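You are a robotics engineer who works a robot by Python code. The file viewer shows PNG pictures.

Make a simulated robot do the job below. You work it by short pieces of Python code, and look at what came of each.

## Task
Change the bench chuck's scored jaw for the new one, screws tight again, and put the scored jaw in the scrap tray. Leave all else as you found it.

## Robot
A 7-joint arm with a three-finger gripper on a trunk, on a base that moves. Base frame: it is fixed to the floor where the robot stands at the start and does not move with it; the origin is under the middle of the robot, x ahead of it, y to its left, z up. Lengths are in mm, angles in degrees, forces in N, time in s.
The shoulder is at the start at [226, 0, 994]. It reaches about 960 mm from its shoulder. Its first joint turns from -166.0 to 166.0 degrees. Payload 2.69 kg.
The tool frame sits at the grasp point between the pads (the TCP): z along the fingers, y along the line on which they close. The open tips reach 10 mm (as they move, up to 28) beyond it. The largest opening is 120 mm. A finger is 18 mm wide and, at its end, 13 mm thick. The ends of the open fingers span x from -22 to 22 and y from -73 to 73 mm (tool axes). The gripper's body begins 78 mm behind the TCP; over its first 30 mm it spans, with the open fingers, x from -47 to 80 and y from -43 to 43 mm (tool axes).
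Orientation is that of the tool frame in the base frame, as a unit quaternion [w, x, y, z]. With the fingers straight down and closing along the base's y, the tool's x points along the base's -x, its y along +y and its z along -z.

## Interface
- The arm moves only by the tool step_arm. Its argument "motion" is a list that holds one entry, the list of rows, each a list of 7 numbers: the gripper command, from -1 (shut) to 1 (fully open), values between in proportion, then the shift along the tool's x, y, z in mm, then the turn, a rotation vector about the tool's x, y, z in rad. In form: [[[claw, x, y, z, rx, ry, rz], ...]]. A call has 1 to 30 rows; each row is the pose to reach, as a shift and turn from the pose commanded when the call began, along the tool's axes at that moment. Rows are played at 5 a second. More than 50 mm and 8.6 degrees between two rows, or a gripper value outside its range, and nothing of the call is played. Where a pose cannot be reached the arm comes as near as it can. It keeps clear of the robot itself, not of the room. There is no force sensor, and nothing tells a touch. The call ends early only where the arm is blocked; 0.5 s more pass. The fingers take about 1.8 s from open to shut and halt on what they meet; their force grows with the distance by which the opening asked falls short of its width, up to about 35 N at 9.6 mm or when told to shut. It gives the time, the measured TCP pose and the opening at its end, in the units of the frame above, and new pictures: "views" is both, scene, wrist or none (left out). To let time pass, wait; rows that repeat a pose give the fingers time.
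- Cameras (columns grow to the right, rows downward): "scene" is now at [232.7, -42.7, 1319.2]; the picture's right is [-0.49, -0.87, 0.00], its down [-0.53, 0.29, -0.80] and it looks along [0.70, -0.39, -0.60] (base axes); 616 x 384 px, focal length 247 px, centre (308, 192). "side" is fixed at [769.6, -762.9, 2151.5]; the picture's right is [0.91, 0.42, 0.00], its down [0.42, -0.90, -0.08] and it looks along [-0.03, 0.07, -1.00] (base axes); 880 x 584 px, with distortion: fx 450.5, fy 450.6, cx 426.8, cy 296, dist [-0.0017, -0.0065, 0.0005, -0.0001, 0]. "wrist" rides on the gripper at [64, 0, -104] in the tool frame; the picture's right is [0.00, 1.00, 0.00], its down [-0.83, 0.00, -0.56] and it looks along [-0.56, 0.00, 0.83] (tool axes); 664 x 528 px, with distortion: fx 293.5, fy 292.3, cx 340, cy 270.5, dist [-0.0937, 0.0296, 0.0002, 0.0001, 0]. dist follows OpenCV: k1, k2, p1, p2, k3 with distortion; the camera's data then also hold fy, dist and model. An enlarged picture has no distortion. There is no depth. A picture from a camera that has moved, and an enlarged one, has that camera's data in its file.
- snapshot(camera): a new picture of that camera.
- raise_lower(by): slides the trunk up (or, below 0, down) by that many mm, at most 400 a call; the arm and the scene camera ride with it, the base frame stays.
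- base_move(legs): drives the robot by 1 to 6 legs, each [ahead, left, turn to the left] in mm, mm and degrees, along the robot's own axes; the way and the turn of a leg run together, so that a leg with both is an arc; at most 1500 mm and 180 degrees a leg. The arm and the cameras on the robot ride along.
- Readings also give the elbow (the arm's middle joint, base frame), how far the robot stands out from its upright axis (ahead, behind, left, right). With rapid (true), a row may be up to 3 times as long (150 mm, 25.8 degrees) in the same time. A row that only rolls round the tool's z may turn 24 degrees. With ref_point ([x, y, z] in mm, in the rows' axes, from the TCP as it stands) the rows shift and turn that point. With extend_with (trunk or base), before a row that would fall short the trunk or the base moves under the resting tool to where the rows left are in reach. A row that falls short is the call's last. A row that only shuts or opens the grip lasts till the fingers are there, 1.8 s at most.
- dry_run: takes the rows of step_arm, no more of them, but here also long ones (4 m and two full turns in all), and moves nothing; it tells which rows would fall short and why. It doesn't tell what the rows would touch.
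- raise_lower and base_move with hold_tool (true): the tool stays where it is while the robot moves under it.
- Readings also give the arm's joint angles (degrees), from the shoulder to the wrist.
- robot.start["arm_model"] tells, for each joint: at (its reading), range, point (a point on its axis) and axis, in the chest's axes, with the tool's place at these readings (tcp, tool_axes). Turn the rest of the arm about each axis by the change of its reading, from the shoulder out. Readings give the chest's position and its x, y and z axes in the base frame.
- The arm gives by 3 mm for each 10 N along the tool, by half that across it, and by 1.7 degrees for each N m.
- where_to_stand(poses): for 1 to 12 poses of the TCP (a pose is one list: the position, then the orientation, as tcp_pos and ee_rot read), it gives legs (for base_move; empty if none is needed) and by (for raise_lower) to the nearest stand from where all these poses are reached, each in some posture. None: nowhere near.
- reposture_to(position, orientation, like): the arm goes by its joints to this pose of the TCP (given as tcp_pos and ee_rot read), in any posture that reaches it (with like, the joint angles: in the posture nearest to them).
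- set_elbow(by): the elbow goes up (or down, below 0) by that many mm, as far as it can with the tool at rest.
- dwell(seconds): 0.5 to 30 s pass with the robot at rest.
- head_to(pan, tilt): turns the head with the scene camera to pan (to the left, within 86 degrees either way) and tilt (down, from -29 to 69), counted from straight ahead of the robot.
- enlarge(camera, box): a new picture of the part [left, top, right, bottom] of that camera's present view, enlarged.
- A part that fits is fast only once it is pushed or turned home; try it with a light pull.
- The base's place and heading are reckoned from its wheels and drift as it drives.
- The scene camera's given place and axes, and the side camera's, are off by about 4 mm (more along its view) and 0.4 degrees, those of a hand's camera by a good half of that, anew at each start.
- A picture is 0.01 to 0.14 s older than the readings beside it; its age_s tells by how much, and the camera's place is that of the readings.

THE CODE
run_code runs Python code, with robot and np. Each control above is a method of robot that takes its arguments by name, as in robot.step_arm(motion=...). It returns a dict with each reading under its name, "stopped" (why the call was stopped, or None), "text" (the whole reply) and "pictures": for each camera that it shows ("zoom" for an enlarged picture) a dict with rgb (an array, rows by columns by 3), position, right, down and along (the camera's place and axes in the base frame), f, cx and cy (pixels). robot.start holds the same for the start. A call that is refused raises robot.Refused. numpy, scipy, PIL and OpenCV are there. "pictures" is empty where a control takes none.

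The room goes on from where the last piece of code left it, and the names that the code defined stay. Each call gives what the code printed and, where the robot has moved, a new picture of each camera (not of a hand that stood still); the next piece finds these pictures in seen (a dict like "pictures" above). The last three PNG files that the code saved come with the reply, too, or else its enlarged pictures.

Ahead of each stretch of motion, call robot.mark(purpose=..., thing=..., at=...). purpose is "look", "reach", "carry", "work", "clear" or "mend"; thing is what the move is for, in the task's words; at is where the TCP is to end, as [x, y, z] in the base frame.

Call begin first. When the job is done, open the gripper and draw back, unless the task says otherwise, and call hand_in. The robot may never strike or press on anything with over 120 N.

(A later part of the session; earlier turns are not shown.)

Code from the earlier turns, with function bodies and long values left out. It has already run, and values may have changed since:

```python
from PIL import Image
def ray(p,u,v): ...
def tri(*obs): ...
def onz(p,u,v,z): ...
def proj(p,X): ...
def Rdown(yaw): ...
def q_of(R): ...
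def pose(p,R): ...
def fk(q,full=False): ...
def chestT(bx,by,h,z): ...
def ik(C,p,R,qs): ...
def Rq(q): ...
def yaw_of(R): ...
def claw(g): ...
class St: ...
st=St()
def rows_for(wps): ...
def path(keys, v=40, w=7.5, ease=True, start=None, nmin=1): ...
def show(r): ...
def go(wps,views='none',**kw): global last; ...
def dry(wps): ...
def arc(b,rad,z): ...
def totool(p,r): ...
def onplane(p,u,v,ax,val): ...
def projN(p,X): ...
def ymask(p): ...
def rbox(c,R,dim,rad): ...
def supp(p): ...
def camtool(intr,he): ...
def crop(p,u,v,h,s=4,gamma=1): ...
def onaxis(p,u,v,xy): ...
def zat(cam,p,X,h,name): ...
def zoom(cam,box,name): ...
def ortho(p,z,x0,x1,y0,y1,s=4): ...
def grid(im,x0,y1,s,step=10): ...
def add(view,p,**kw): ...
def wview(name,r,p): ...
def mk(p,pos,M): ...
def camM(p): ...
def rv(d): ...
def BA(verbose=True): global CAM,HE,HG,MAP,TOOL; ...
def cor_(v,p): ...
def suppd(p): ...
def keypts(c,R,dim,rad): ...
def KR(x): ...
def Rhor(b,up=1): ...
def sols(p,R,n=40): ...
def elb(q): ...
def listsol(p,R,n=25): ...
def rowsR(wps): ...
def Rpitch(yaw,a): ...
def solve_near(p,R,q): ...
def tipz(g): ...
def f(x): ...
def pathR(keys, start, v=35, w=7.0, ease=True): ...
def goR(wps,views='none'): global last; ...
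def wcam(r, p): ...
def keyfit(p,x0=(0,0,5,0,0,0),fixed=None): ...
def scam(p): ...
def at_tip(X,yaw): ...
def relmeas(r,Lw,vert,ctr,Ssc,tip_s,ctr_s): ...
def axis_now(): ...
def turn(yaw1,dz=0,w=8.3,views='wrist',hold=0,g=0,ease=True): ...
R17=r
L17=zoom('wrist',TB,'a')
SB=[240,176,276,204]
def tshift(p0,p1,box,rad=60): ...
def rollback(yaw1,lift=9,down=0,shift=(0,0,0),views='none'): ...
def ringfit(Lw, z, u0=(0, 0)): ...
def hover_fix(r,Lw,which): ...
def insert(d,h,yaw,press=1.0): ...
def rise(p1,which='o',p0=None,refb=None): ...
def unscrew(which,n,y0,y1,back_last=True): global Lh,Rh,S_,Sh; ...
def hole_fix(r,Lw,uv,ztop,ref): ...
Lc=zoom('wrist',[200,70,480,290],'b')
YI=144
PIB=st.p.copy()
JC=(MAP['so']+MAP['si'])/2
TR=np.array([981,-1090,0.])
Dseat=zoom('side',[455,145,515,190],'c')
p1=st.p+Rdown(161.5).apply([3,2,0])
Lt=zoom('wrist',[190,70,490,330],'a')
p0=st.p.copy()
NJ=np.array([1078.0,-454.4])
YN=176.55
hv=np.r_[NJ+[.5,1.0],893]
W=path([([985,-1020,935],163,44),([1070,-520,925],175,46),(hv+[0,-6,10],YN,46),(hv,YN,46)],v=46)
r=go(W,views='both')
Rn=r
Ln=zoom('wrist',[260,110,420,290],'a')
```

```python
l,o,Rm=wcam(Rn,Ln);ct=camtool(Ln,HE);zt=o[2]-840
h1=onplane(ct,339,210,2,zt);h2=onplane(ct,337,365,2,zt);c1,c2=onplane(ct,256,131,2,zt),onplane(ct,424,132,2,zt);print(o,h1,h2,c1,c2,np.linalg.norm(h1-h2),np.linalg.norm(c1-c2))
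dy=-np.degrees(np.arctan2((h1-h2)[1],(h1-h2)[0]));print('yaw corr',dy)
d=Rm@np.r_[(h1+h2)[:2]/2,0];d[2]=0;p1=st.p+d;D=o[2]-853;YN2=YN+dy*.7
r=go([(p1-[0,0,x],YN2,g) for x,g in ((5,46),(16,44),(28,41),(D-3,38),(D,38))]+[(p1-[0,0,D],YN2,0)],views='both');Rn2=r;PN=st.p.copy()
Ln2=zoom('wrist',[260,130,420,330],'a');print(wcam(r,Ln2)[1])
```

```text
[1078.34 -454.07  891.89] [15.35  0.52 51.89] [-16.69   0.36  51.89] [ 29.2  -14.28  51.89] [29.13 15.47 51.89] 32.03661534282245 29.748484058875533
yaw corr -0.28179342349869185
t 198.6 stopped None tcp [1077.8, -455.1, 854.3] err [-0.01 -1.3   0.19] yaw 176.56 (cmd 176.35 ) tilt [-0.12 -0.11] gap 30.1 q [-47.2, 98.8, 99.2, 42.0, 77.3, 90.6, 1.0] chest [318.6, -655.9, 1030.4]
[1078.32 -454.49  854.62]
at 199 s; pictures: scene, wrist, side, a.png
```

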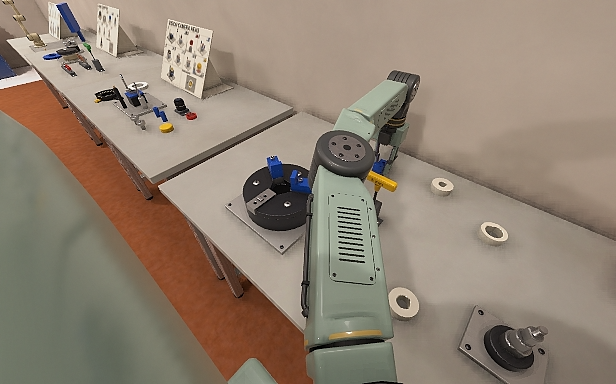

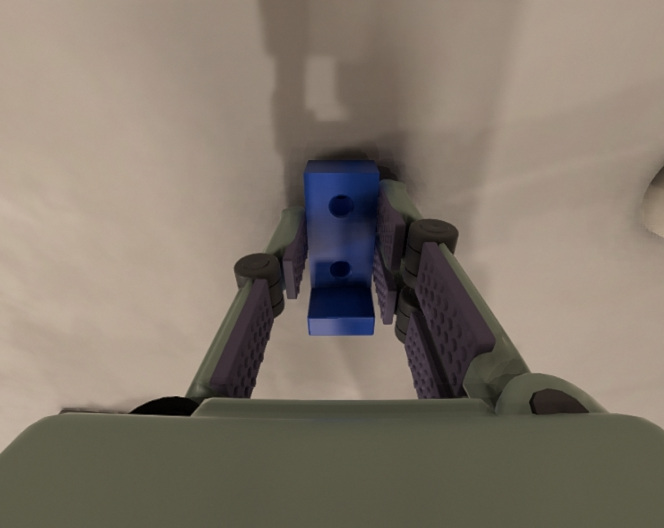

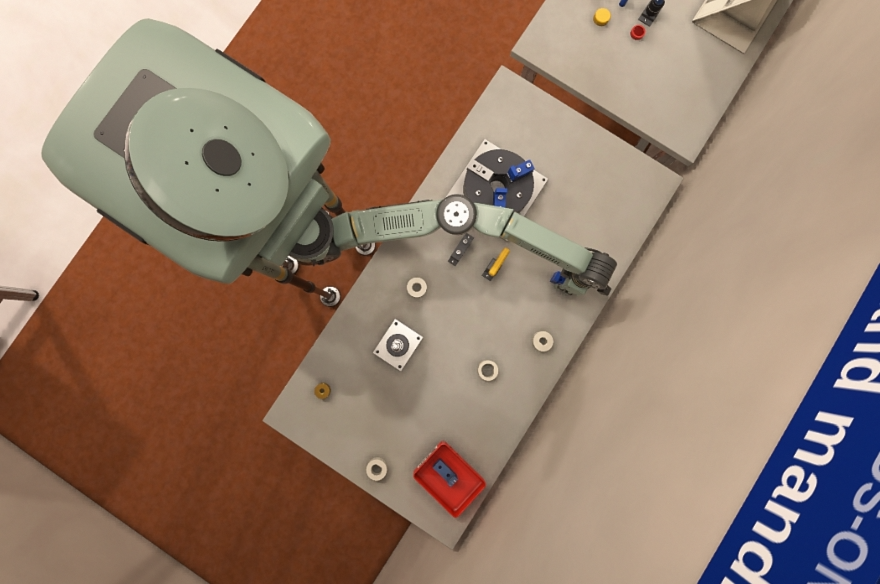

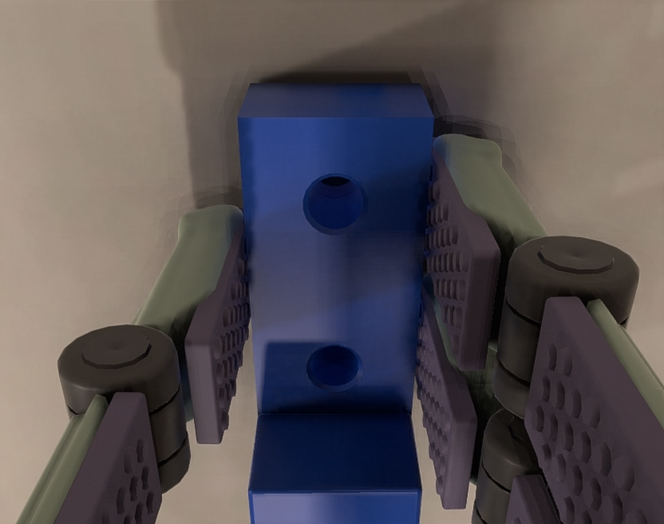

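```python
ct=camtool(Ln2,HE)
for zt in (13.6,14.6,15.6):
    h1=onplane(ct,334,204,2,zt);h2=onplane(ct,333,367,2,zt);c1,c2=onplane(ct,239,117,2,zt),onplane(ct,434,118,2,zt);b1,b2=onplane(ct,250,84,2,zt+22),onplane(ct,421,84,2,zt+22)
    print(zt,h1,h2,c1,c2,b1,b2,np.linalg.norm(h1-h2),np.linalg.norm(c1-c2))
robot.mark(purpose='carry',thing='new jaw',at=[708,-274.7,932])
hv=np.r_[JC[:2]+[.8,1.3],943]
W=path([(PN+[0,0,25],YN2,0),([1040,-440,960],200,0),([930,-385,1005],250,0),([735,-285,1000],340,0),(hv+[1,0,35],351,0),(hv,352,0)],v=35,w=8.2);print(len(W))
dry(W[1::2]+[W[-1],(hv-[0,0,11],352,0)])
```

```text
13.6 [15.43 -0.47 13.6 ] [-16.36  -0.5   13.6 ] [ 29.26 -15.01  13.6 ] [29.21 14.72 13.6 ] [ 29.1  -15.35  35.6 ] [29.2  14.92 35.6 ] 31.7885570582252 29.731904347408697
14.6 [15.04 -0.46 14.6 ] [-17.02  -0.5   14.6 ] [ 29.   -15.13  14.6 ] [28.94 14.85 14.6 ] [ 28.87 -15.45  36.6 ] [28.97 15.04 36.6 ] 32.06205807381022 29.98771042314211
15.6 [14.65 -0.46 15.6 ] [-17.68  -0.49  15.6 ] [ 28.73 -15.25  15.6 ] [28.67 14.99 15.6 ] [ 28.64 -15.56  37.6 ] [28.74 15.15 37.6 ] 32.335559089395204 30.243516498875533
26
every row is in reach
at 199 s; pictures: scene, wrist, side
```

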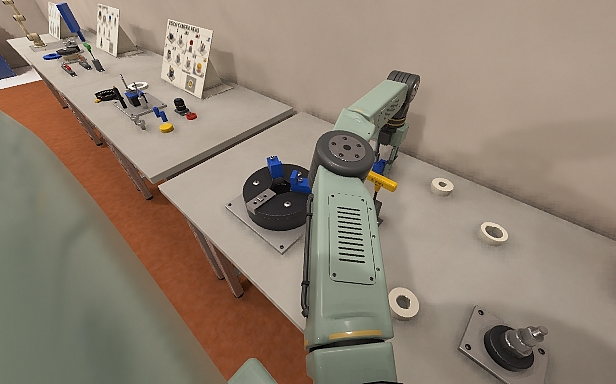

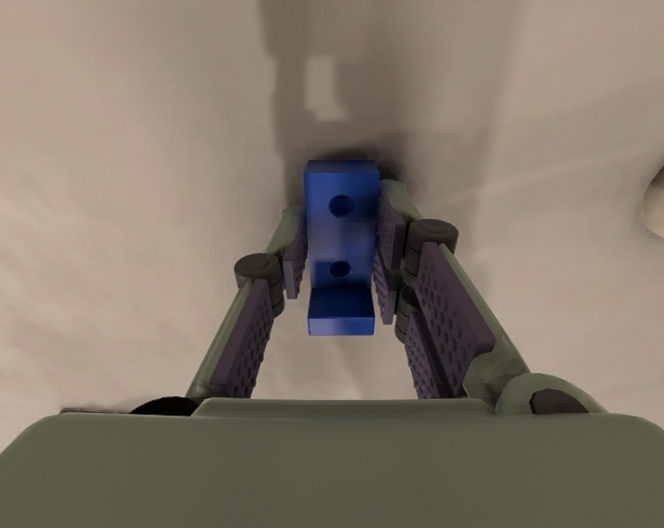

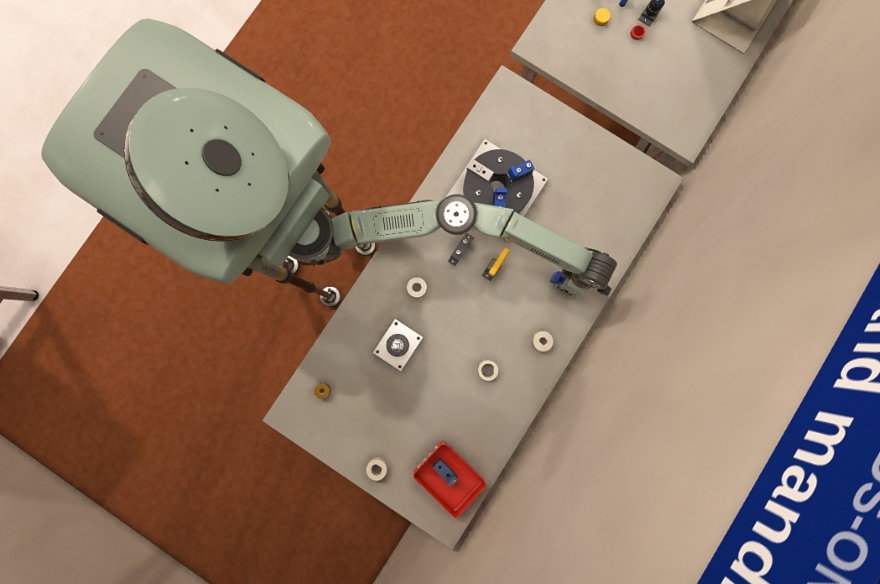

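```python
JT=np.array([-1.0,-.25,36.5])
hv=np.r_[JC[:2]+[.8,1.3],896+10]-Rdown(352).apply(JT)
W=path([(PN+[0,0,25],YN2,0),([1040,-440,960],200,0),([930,-385,1005],250,0),([735,-285,1000],340,0),(hv+[1,0,35],351,0),(hv,352,0)],v=35,w=8.2)
r=go(W,views='both');Rp=r
Lp=zoom('wrist',[270,105,410,215],'a');Lp2=zoom('wrist',[170,100,510,370],'b');Sp=zoom('scene',[235,165,285,215],'c');print(wcam(r,Lp)[1])
```

```text
t 204.3 stopped None tcp [706.4, -274.9, 942.9] err [-1.5 -1.9  0.4] yaw 351.85 (cmd 352.0 ) tilt [-0.24 -0.1 ] gap 30.1 q [-115.3, 108.2, 83.2, 101.1, 70.8, 93.0, -167.6] chest [319.6, -656.3, 1031.6]
[ 706.35 -274.67  942.7 ]
at 204 s; pictures: scene, wrist, side, a.png, b.png, c.png
```

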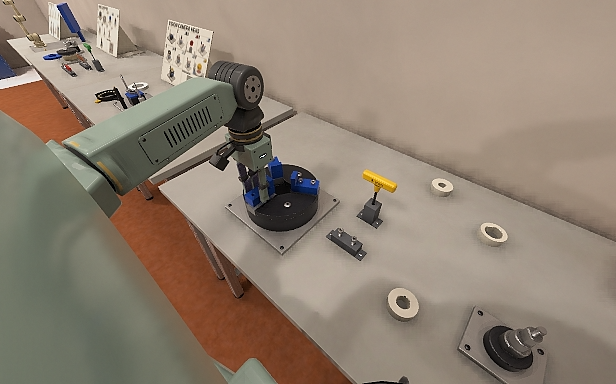

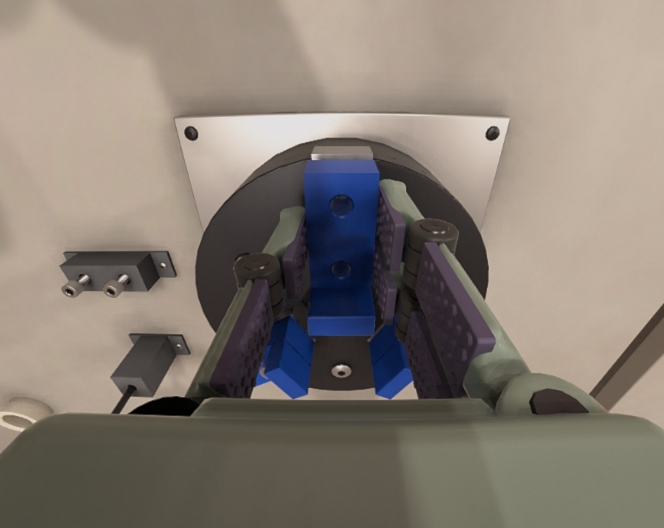

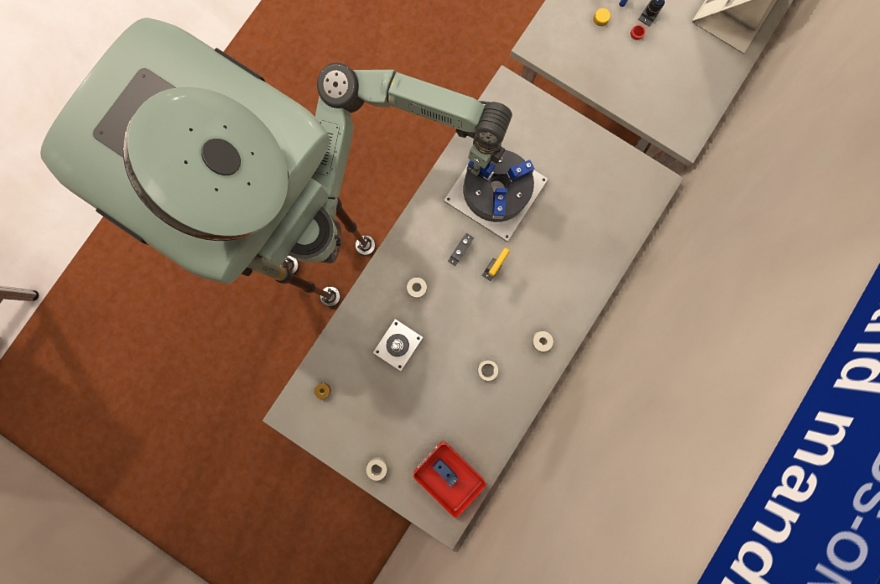

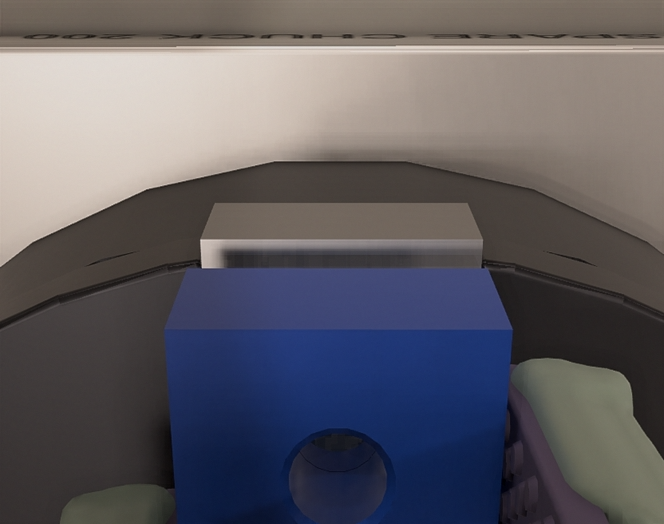

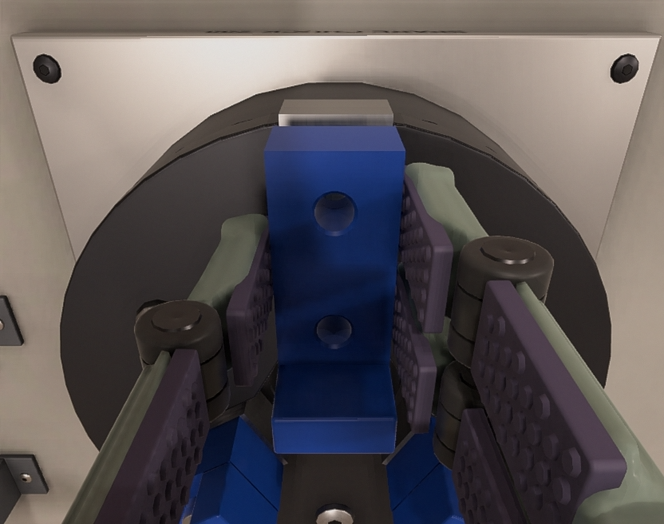

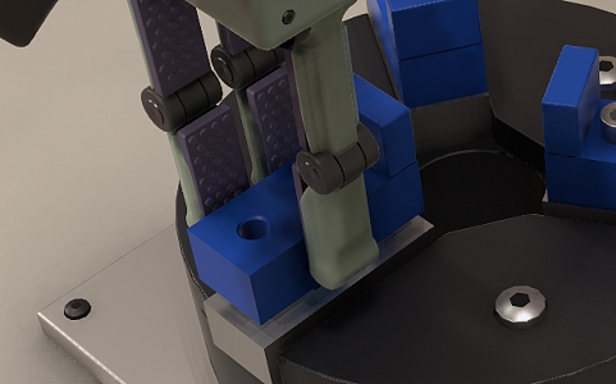

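```python
l17,_,_=wcam(R17,L17);e=np.array([np.cos(np.radians(-8)),np.sin(np.radians(-8)),0]);nrm=np.array([-e[1],e[0],0])
jb=(onz(l17,195,85,896)+onz(l17,492,85,896))/2;mb=(onz(l17,196,62,896)+onz(l17,492,63,896))/2;print('old: jaw end - seat end',(jb-mb)@e,(jb-mb)@nrm)
ds=cor_('sd',Dseat);ho,hi=onz(ds,304,271,896),onz(ds,425,347,896);m1,m2,m3=onz(ds,208,289,896),onz(ds,479,461,896),onz(ds,551,353,896)
print(ho,hi,'hole from end',(ho-m1)@e,'length',(m2-m1)@e,'hole across',(ho-m1)@nrm,(m3-hi)@nrm,np.degrees(np.arctan2(*(hi-ho)[1::-1])))
l,o,Rm=wcam(Rp,Lp);ct=camtool(Lp,HE)
j1,j2=onplane(ct,186,268,2,36.5),onplane(ct,491,269,2,36.5);s1,s2=onplane(ct,201,239,2,o[2]-896),onplane(ct,483,239,2,o[2]-896);print(j1,j2,s1,s2)
print('plate bolts',proj(cor_('a',Lc),MAP['pFL']),[proj(mk(Lp2,l['position'],camM(l)),MAP[k]) for k in('pFR','pFL')],'seen (46,68),(626,67)')
```

```text
old: jaw end - seat end 2.1303736493909184 -0.02965572286408407
[ 692.35 -272.15  896.  ] [ 724.04 -276.4   896.  ] hole from end 15.63728302236758 length 71.75999214286068 hole across 15.27789786522452 14.322236932400212 -7.62939216231081
[ 29.09 -15.51  36.5 ] [29.1  15.15 36.5 ] [ 29.76 -14.81  46.7 ] [29.86 15.26 46.7 ]
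plate bolts [ 51.04 294.8 ] [array([45.3 , 69.23]), array([626.13,  68.37])] seen (46,68),(626,67)
at 204 s; pictures: none, as the robot has not moved
```

```python
robot.mark(purpose='carry',thing='new jaw',at=[707.8,-274.4,932])
d=Rm@np.array([-1.35,.4,0]);d[2]=0;p1=st.p+d
r=go([(p1-[0,0,x],352,0) for x in (1,3,5,7,9,10.5,11.8)],views='both');Rp2=r
Lp3=zoom('wrist',[270,105,410,215],'a');Sp3=zoom('scene',[235,165,285,215],'c');l,o,Rm=wcam(r,Lp3);print(o)
```

```text
t 205.9 stopped None tcp [707.3, -274.7, 933.0] err [-2.   -1.91  2.3 ] yaw 351.85 (cmd 352.0 ) tilt [-0.01 -0.11] gap 30.1 q [-115.1, 107.5, 84.2, 101.5, 71.6, 92.1, -167.7] chest [319.4, -656.4, 1031.6]
[ 708.17 -274.5   932.98]
at 206 s; pictures: scene, wrist, side, a.png, c.png
```

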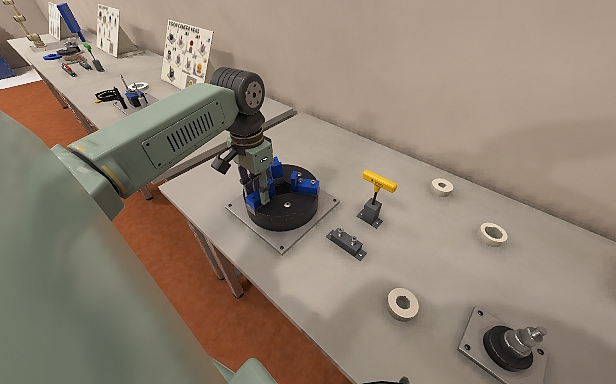

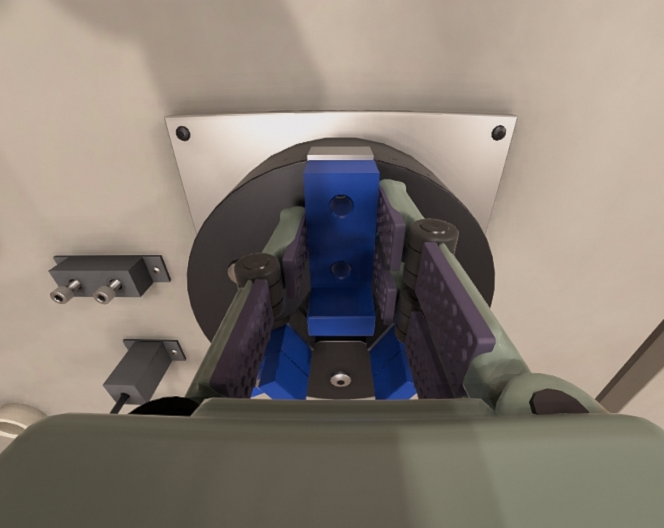

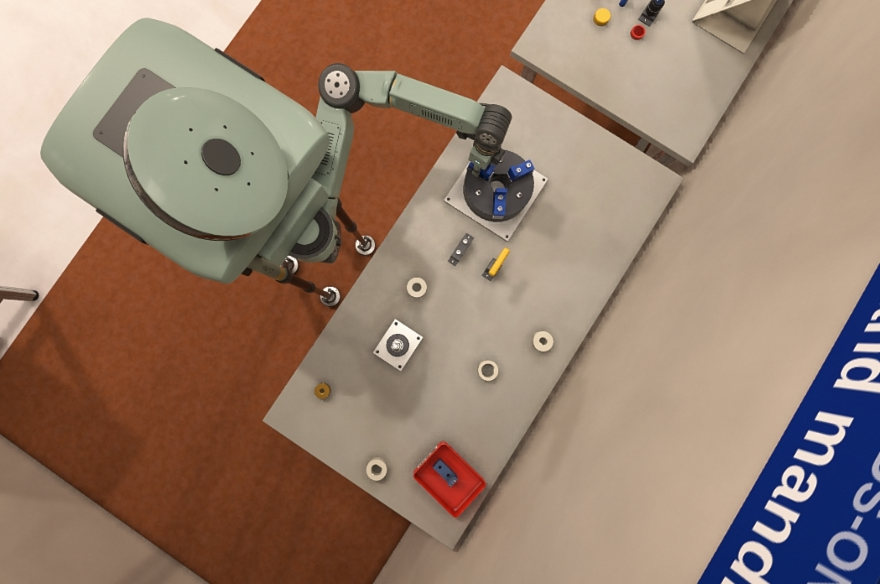

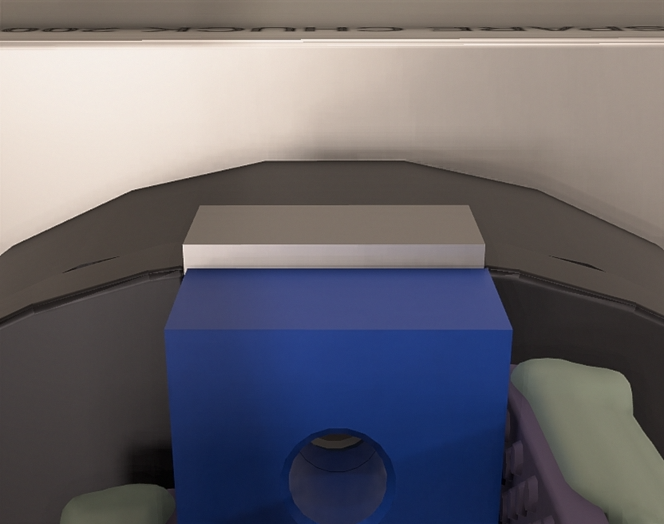

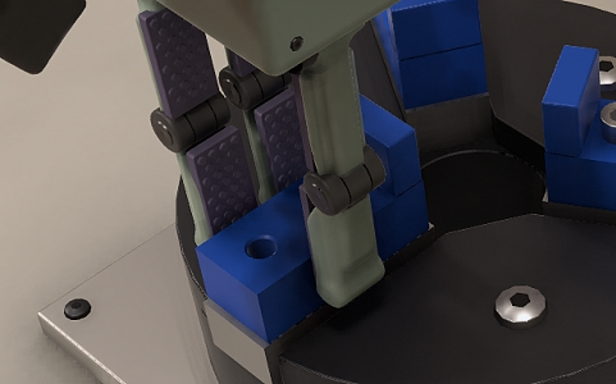

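```python
d=Rm@np.array([.2,-.5,0]);d[2]=1.6;p1=st.p+d
r=go([(p1,352,0)],views='wrist');Lp4=zoom('wrist',[270,105,410,215],'a')
robot.mark(purpose='clear',thing='new jaw',at=[708,-274,980])
r=go([(p1,352,42),(p1+[0,0,8],352,42),(p1+[0,0,24],352,42),(p1+[0,0,44],352,42)],views='both');Rp5=r
Lp5=zoom('wrist',[280,100,400,260],'b');Sp5=zoom('scene',SB,'c')
```

```text
t 206.5 stopped None tcp [707.3, -275.1, 933.1] err [-1.73 -1.84  0.8 ] yaw 351.98 (cmd 352.0 ) tilt [-0.12 -0.11] gap 30.1 q [-115.1, 107.5, 84.2, 101.6, 71.6, 92.0, -167.9] chest [319.5, -656.3, 1031.5]
t 208.2 stopped None tcp [709.0, -275.3, 976.9] err [-0.03 -2.04  0.6 ] yaw 351.98 (cmd 352.0 ) tilt [ 0.11 -0.12] gap 41.9 q [-114.7, 109.7, 79.9, 98.6, 68.8, 96.4, -167.0] chest [318.3, -657.3, 1031.1]
at 208 s; pictures: scene, wrist, side, a.png, b.png, c.png
```

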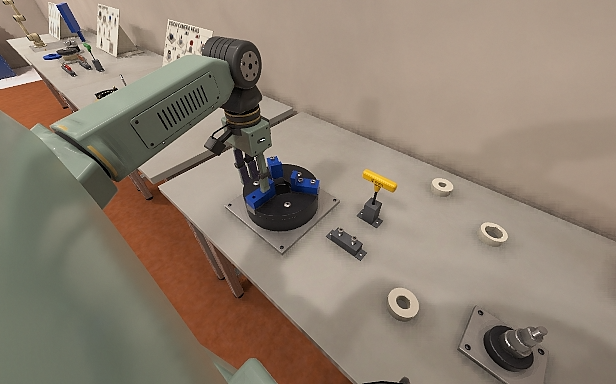

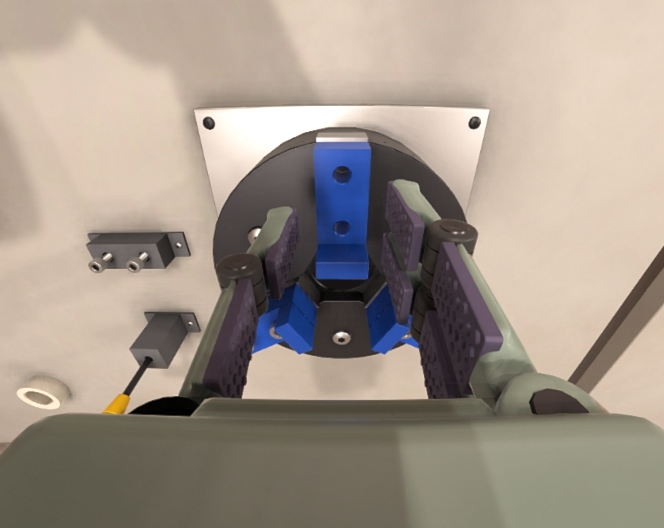

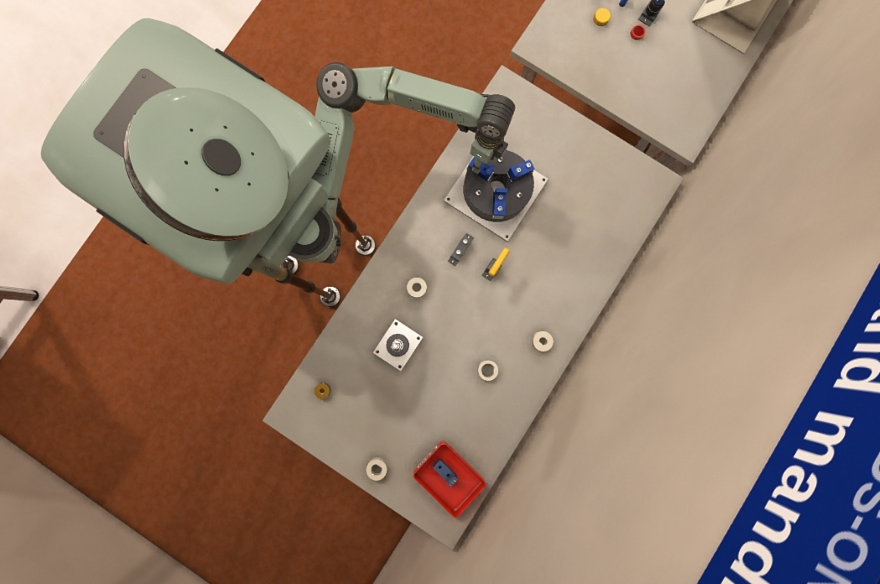

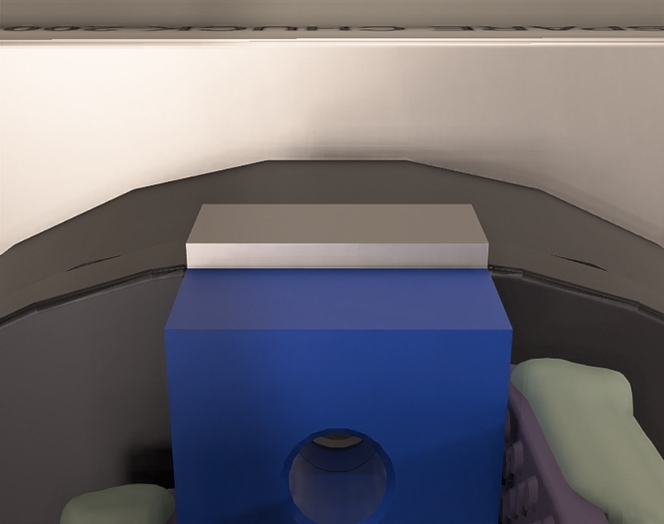

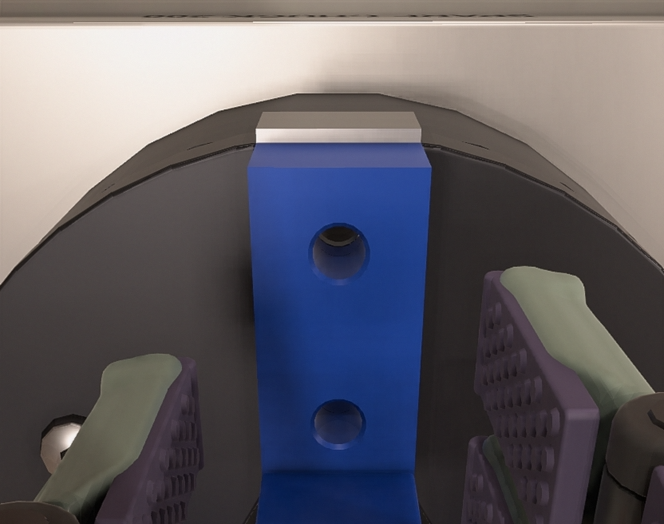

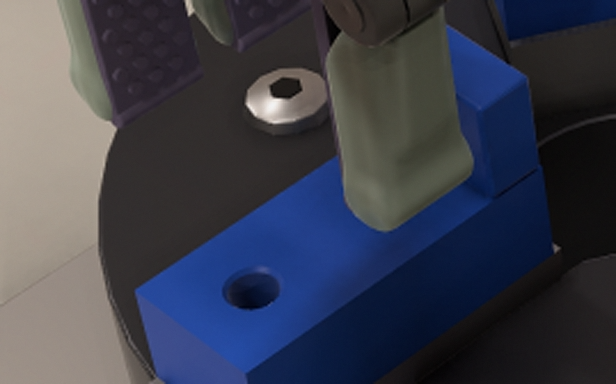

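```python
robot.mark(purpose='reach',thing='inner screw',at=[753,-474,883])
hv=np.r_[PIB[:2],903]
r=go(path([([712,-300,990],325,38),([742,-430,975],205,26),(hv+[-1,4,24],176,22),(hv,172,22)],v=30,w=8.3),views='both');Rq1=r
Lq=zoom('wrist',[300,150,430,240],'a');Sq=zoom('scene',SB,'b');print(wcam(r,Lq)[1])
```

```text
t 213.9 stopped None tcp [752.8, -472.4, 902.1] err [-0.77 -0.05 -0.9 ] yaw 171.74 (cmd 172.0 ) tilt [ 0. -0.] gap 22.1 q [-101.6, 97.2, 76.6, 123.7, 76.5, 96.8, -24.1] chest [319.2, -656.6, 1031.7]
[ 752.19 -472.88  901.96]
at 214 s; pictures: scene, wrist, side, a.png, b.png
```

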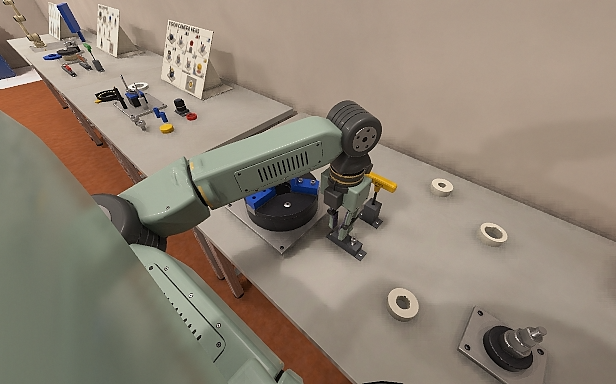

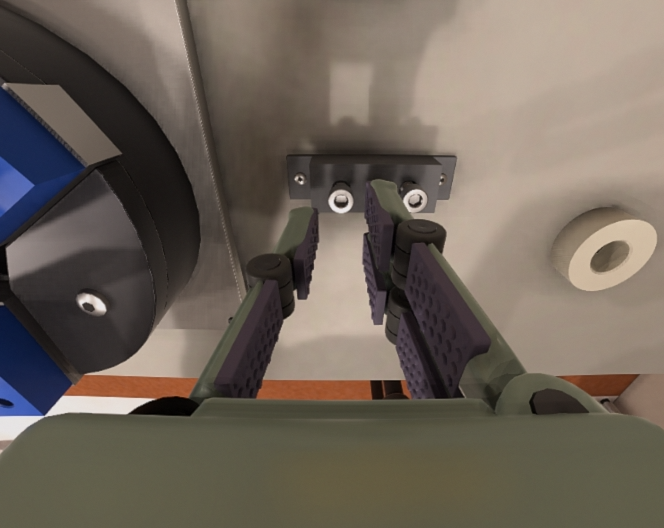

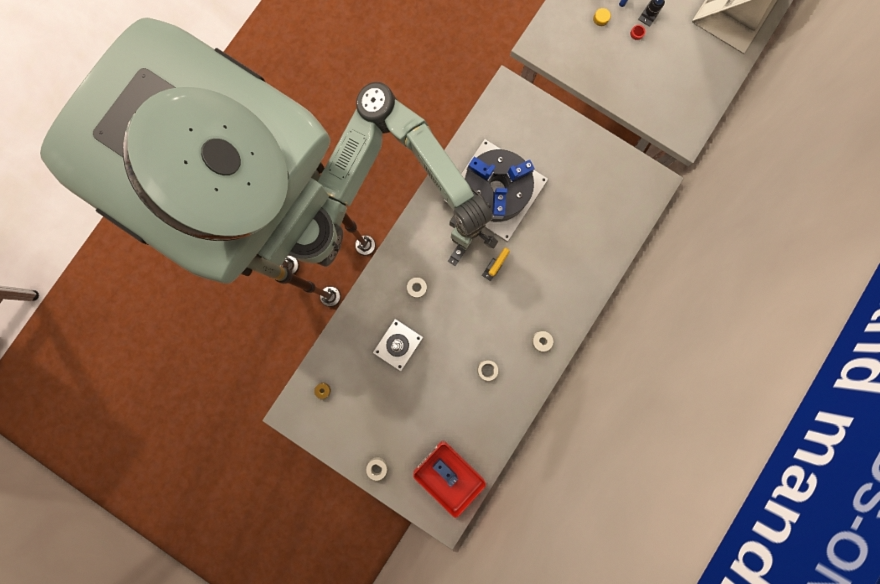

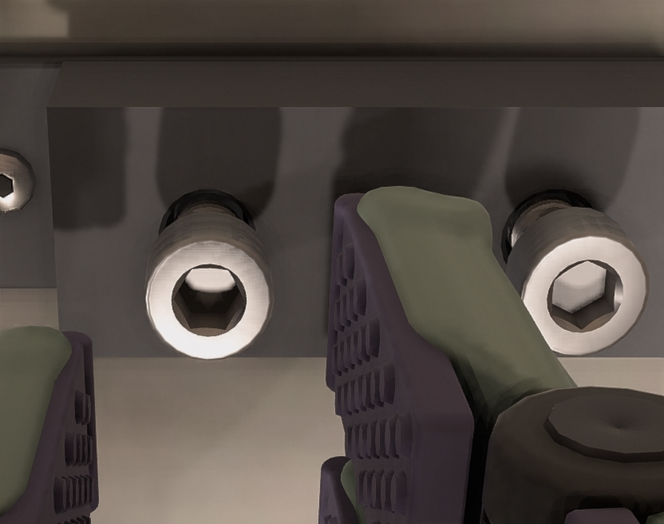

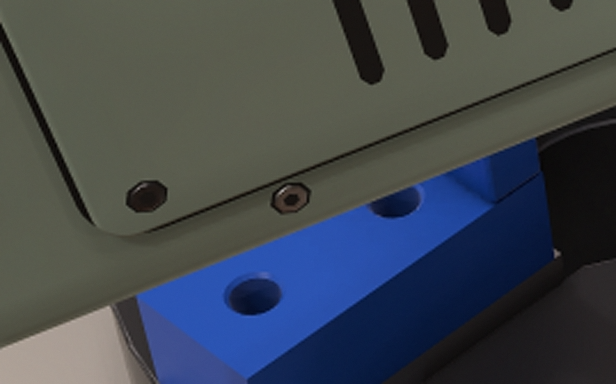

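```python
l,o,Rm=wcam(Rq1,Lq);ct=camtool(Lq,HE)
hd=onplane(ct,208,299,2,o[2]-863.2);he_=onplane(ct,208,188,2,o[2]-844);print('head',hd,'hole centre',he_-[5.3,0,0],'outer',onplane(ct,585,295,2,o[2]-863.2),onplane(ct,551,189,2,o[2]-844)-[5.3,0,0])
d=Rm@np.array([hd[0]-8.1,hd[1],0]);d[2]=0;p1=st.p+d;D=o[2]-883;print(d)
r=go([(p1-[0,0,x],172,20) for x in (3,9,15,D-1,D)]+[(p1-[0,0,D],172,0)],views='wrist');P_=st.p.copy();Lq2=zoom('wrist',[290,160,390,260],'b');print(wcam(r,Lq2)[1])
robot.mark(purpose='carry',thing='inner screw',at=[717.5,-271.5,951])
r=go([(P_+[0,0,x],172,0) for x in (3,9,18,30)],views='wrist');Rq3=r;Lq3=zoom('wrist',[290,160,390,260],'a')
```

```text
head [ 8.22 -0.3  38.76] hole centre [ 8.36 -0.27 57.96] outer [ 8.76 37.34 38.76] [ 8.38 37.08 57.96]
[0.17 0.28 0.  ]
t 215.9 stopped None tcp [752.1, -471.5, 883.7] err [-1.64  0.57 -0.34] yaw 171.85 (cmd 172.0 ) tilt [-0.01 -0.11] gap 13.0 q [-101.7, 96.0, 79.0, 124.4, 78.8, 95.5, -24.1] chest [319.2, -656.6, 1031.7]
[ 752.9  -471.98  883.6 ]
t 217.1 stopped None tcp [753.4, -473.4, 914.1] err [-0.34 -1.33  0.06] yaw 171.85 (cmd 172.0 ) tilt [-0.01 -0.11] gap 13.0 q [-101.4, 98.1, 75.3, 122.9, 75.1, 97.5, -23.9] chest [319.1, -656.6, 1031.7]
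at 217 s; pictures: scene, wrist, side, b.png, a.png
```

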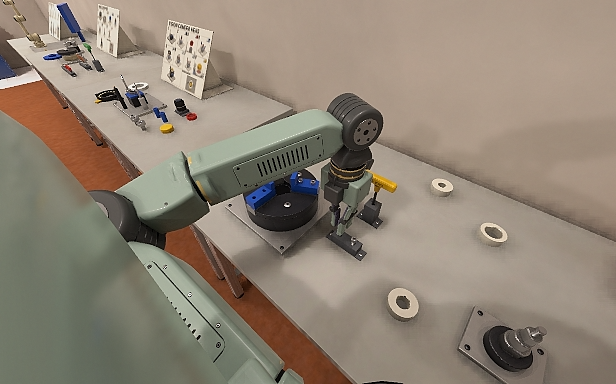

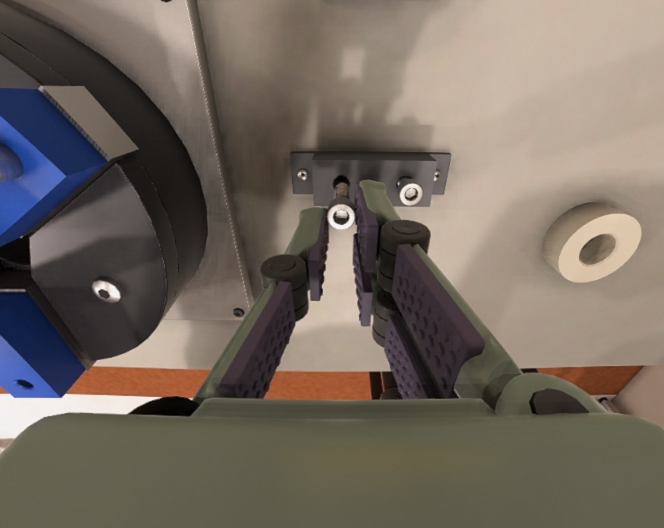

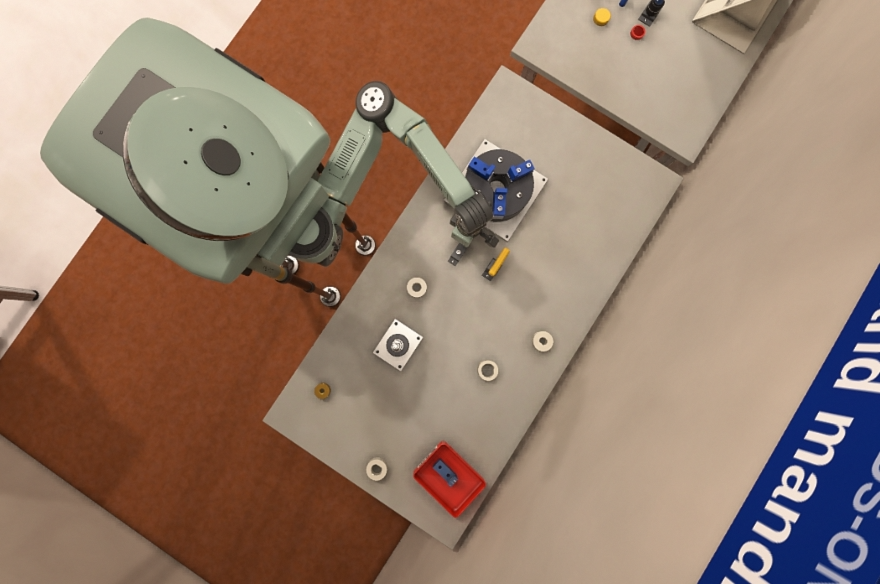

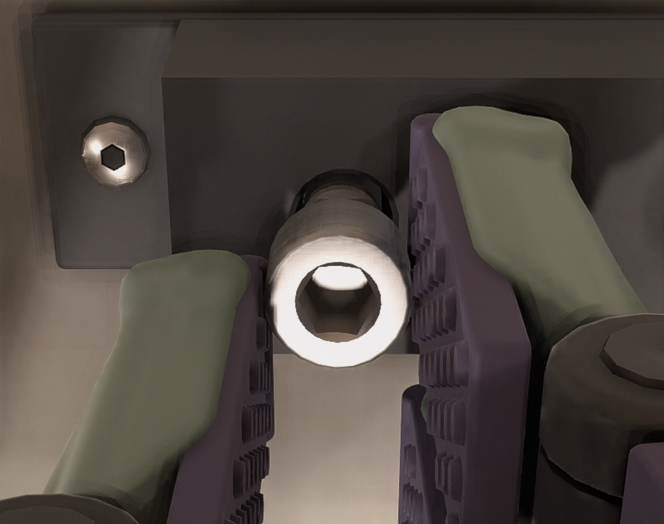

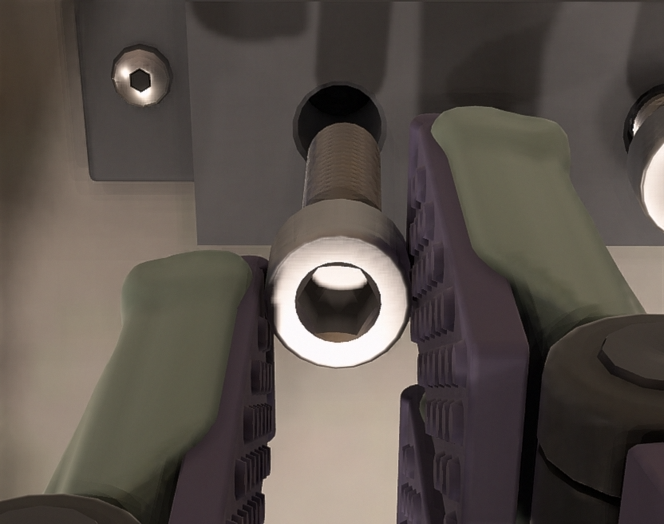

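```python
ct=camtool(Lq3,HE);hd=onplane(ct,338,303,2,20.2);te=onplane(ct,345,123,2,58.2);print(hd,te)
ST2=np.r_[te[0]-4.05,te[1],58.2]
HI=np.array([724.2,-276.9,918.]);HO=np.array([692.5,-272.5,918.])
hv=HI+[1.0,1.2,5]-Rdown(YI).apply(ST2)
r=go(path([(st.p+[-3,12,45],169,0),([720,-330,1008],149,0),(hv+[-2,-3,24],YI,0),(hv,YI,0)],v=30),views='both');Rq4=r
Lq4=zoom('wrist',[290,150,390,250],'a');Sq4=zoom('scene',[235,160,285,205],'b');print(wcam(r,Lq4)[1])
```

```text
[ 7.52 -0.25 20.2 ] [11.77  0.61 58.2 ]
t 219.7 stopped None tcp [718.9, -270.9, 980.9] err [-0.41 -0.23 -0.3 ] yaw 143.75 (cmd 144.0 ) tilt [0.14 0.07] gap 13.0 q [-111.6, 104.2, 75.1, 96.4, 73.9, 102.6, 39.4] chest [319.2, -656.0, 1028.9]
[ 719.17 -271.51  980.64]
at 220 s; pictures: scene, wrist, side, a.png, b.png
```

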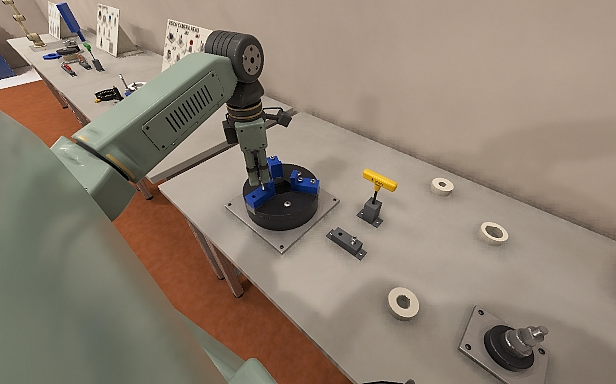

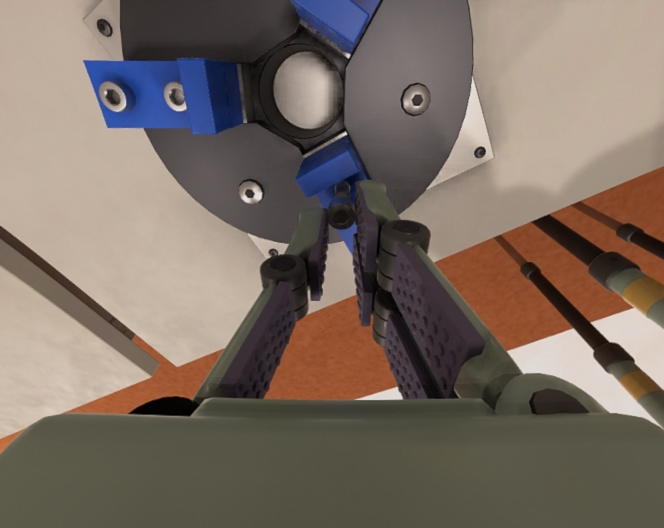

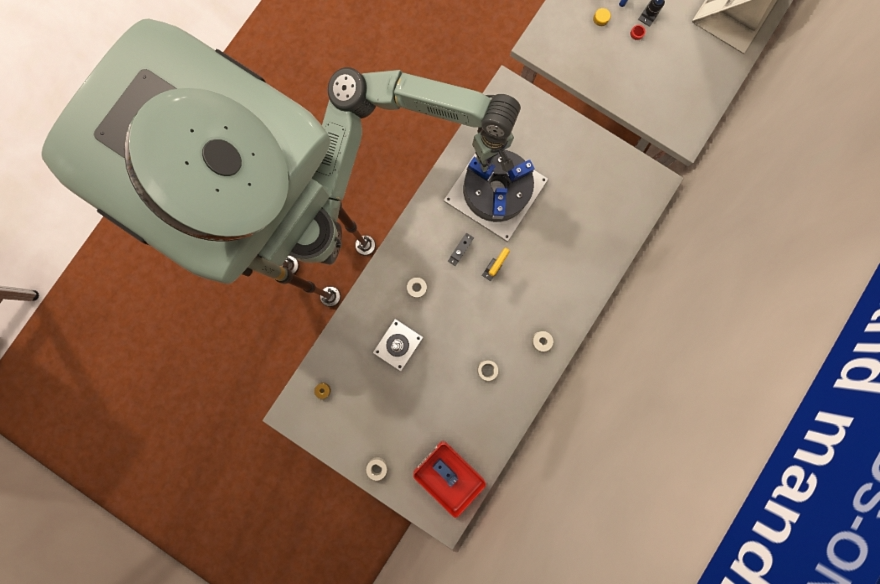

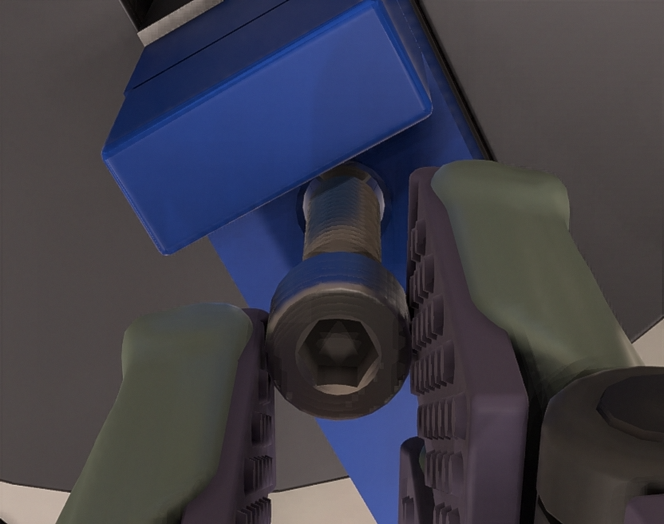

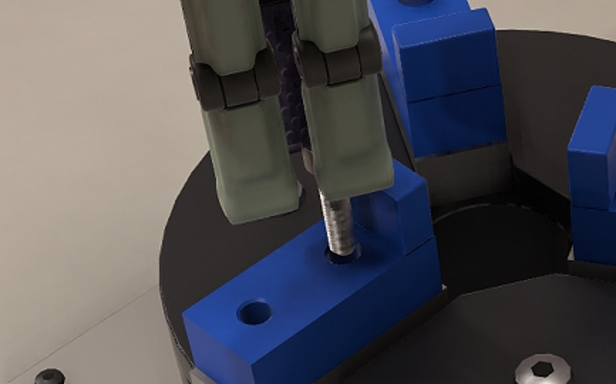

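```python
d,o=hole_fix(Rq4,Lq4,(344,207),918.0,ST2);l,o,Rm=wcam(Rq4,Lq4);ct=camtool(Lq4,HE)
a=onplane(ct,163,257,2,o[2]-939.5);b_=onplane(ct,434,112,2,o[2]-939.5);print('step',a,b_,np.linalg.norm(a-b_))
t=(b_-a)[:2];t/=np.linalg.norm(t);n=np.array([t[1],-t[0]]);dt_=Rm.T@d;print(dt_)
for ex in ((0,0),(-.5,.3),(-.8,.4)):
    off=dt_[:2]+ex;print(ex,'single',round(a[0]-off[0]-9,1),'pair',round(-n@(np.array([22,6.5])+off-a[:2]),1))
p1=st.p+d;p2=p1+Rm@np.array([-.55,.3,0]);p2[2]=p1[2]
r=go([(p1-[0,0,x],YI,0) for x in (1,3.5,6.5)]+[(p2-[0,0,x],YI,0) for x in (9.5,12,14.5,17)],views='both');Rq5=r
Lq5=zoom('wrist',[290,150,390,250],'a');Sq5=zoom('scene',[235,160,285,205],'b');print(wcam(r,Lq5)[1])
```

```text
hole in tool [ 6.99  0.56 62.64] offset [-0.56  0.48  0.  ] tool [ 719.17 -271.51  980.64]
step [  8.88 -17.53  41.14] [22.99  8.73 41.14] 29.811582515130777
[-0.73 -0.06 -0.  ]
(0, 0) single 0.6 pair 0.4
(-0.5, 0.3) single 1.1 pair 1.0
(-0.8, 0.4) single 1.4 pair 1.3
t 221.4 stopped None tcp [715.6, -269.8, 964.7] err [-2.53  0.3   0.5 ] yaw 143.89 (cmd 144.0 ) tilt [0.14 0.07] gap 13.0 q [-112.1, 103.0, 76.1, 97.7, 75.0, 101.4, 39.1] chest [319.1, -656.0, 1028.9]
[ 716.25 -270.82  965.04]
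at 221 s; pictures: scene, wrist, side, a.png, b.png
```

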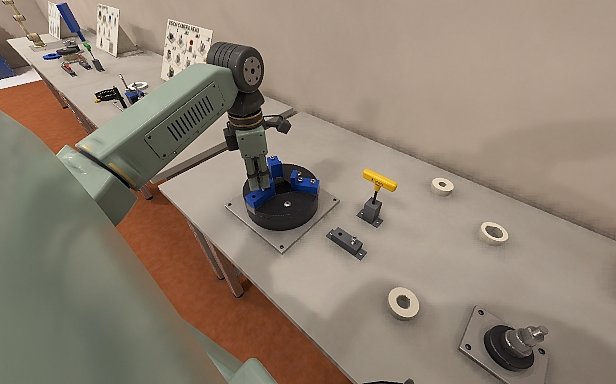

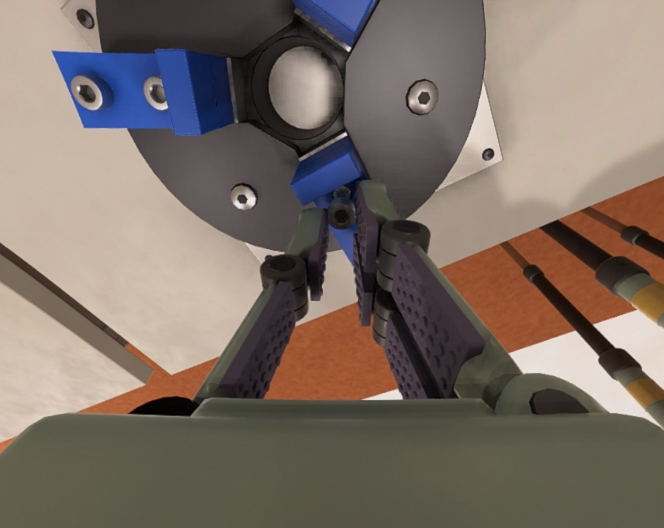

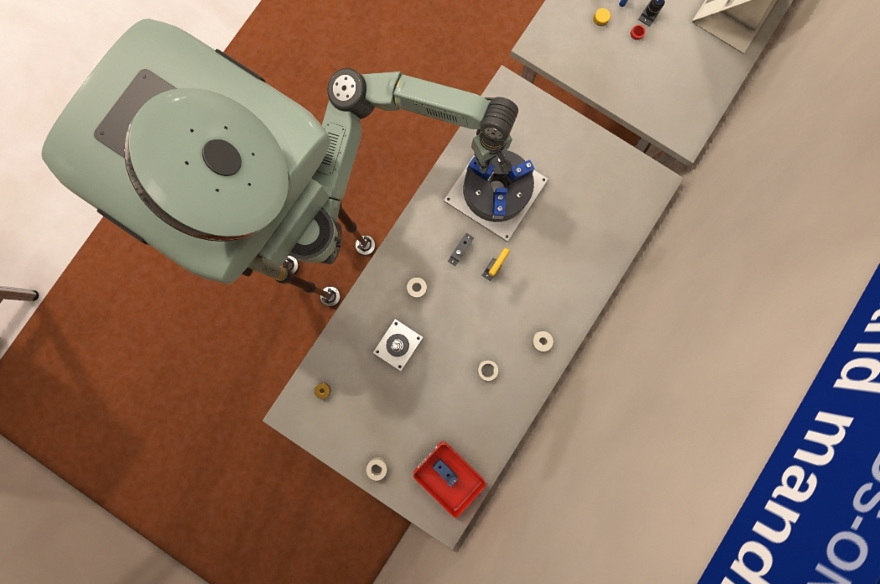

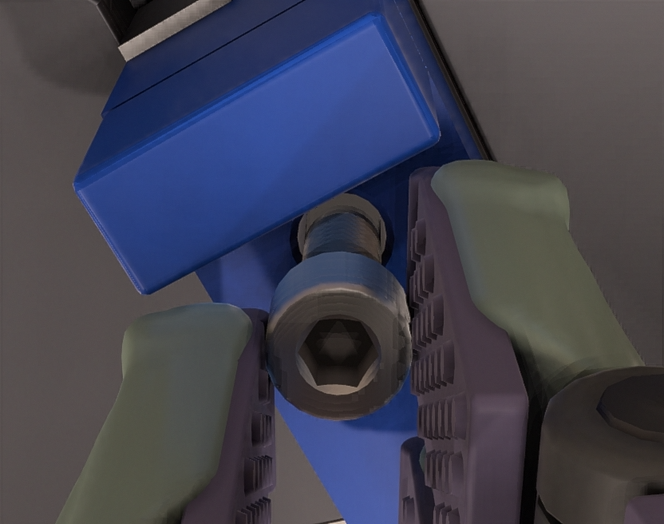

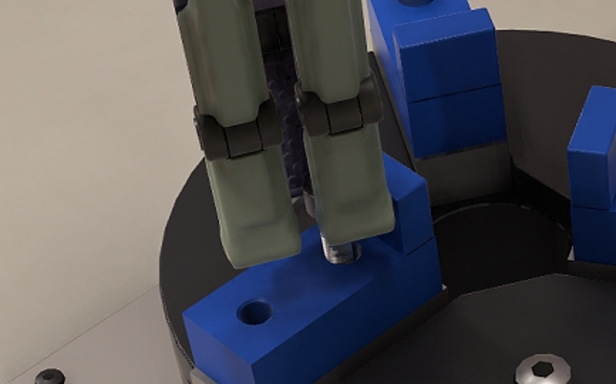

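```python
d,o=hole_fix(Rq5,Lq5,(342,241),918.0,np.array([7.65,.3,0]));ct=camtool(Lq5,HE)
print('step',onplane(ct,142,296,2,o[2]-939.5),onplane(ct,442,140,2,o[2]-939.5))
l,o,Rm=wcam(Rq5,Lq5);dt_=Rm.T@d;dt_[0]=np.clip(dt_[0]-.2,-1,1);d=Rm@dt_;d[2]=0
p1=st.p+d;D=o[2]-951.0
r=go([(p1-[0,0,x],YI,0) for x in (2,5,8,10.5,D-1.2,D)],views='both');Rq6=r
Lq6=zoom('wrist',[290,150,390,250],'a');Sq6=zoom('scene',[235,160,285,205],'b');print(wcam(r,Lq6)[1])
```

```text
hole in tool [ 8.51  0.23 47.04] offset [ 0.73 -0.45  0.  ] tool [ 716.25 -270.82  965.04]
step [ 10.86 -17.83  25.54] [24.74  8.45 25.54]
t 222.7 stopped None tcp [716.4, -272.3, 951.0] err [-2.3  -1.86  0.84] yaw 143.89 (cmd 144.0 ) tilt [0.25 0.04] gap 13.0 q [-112.3, 102.0, 77.1, 98.8, 76.0, 100.4, 38.7] chest [319.0, -656.0, 1029.0]
[ 717.49 -272.58  951.5 ]
at 223 s; pictures: scene, wrist, side, a.png, b.png
```

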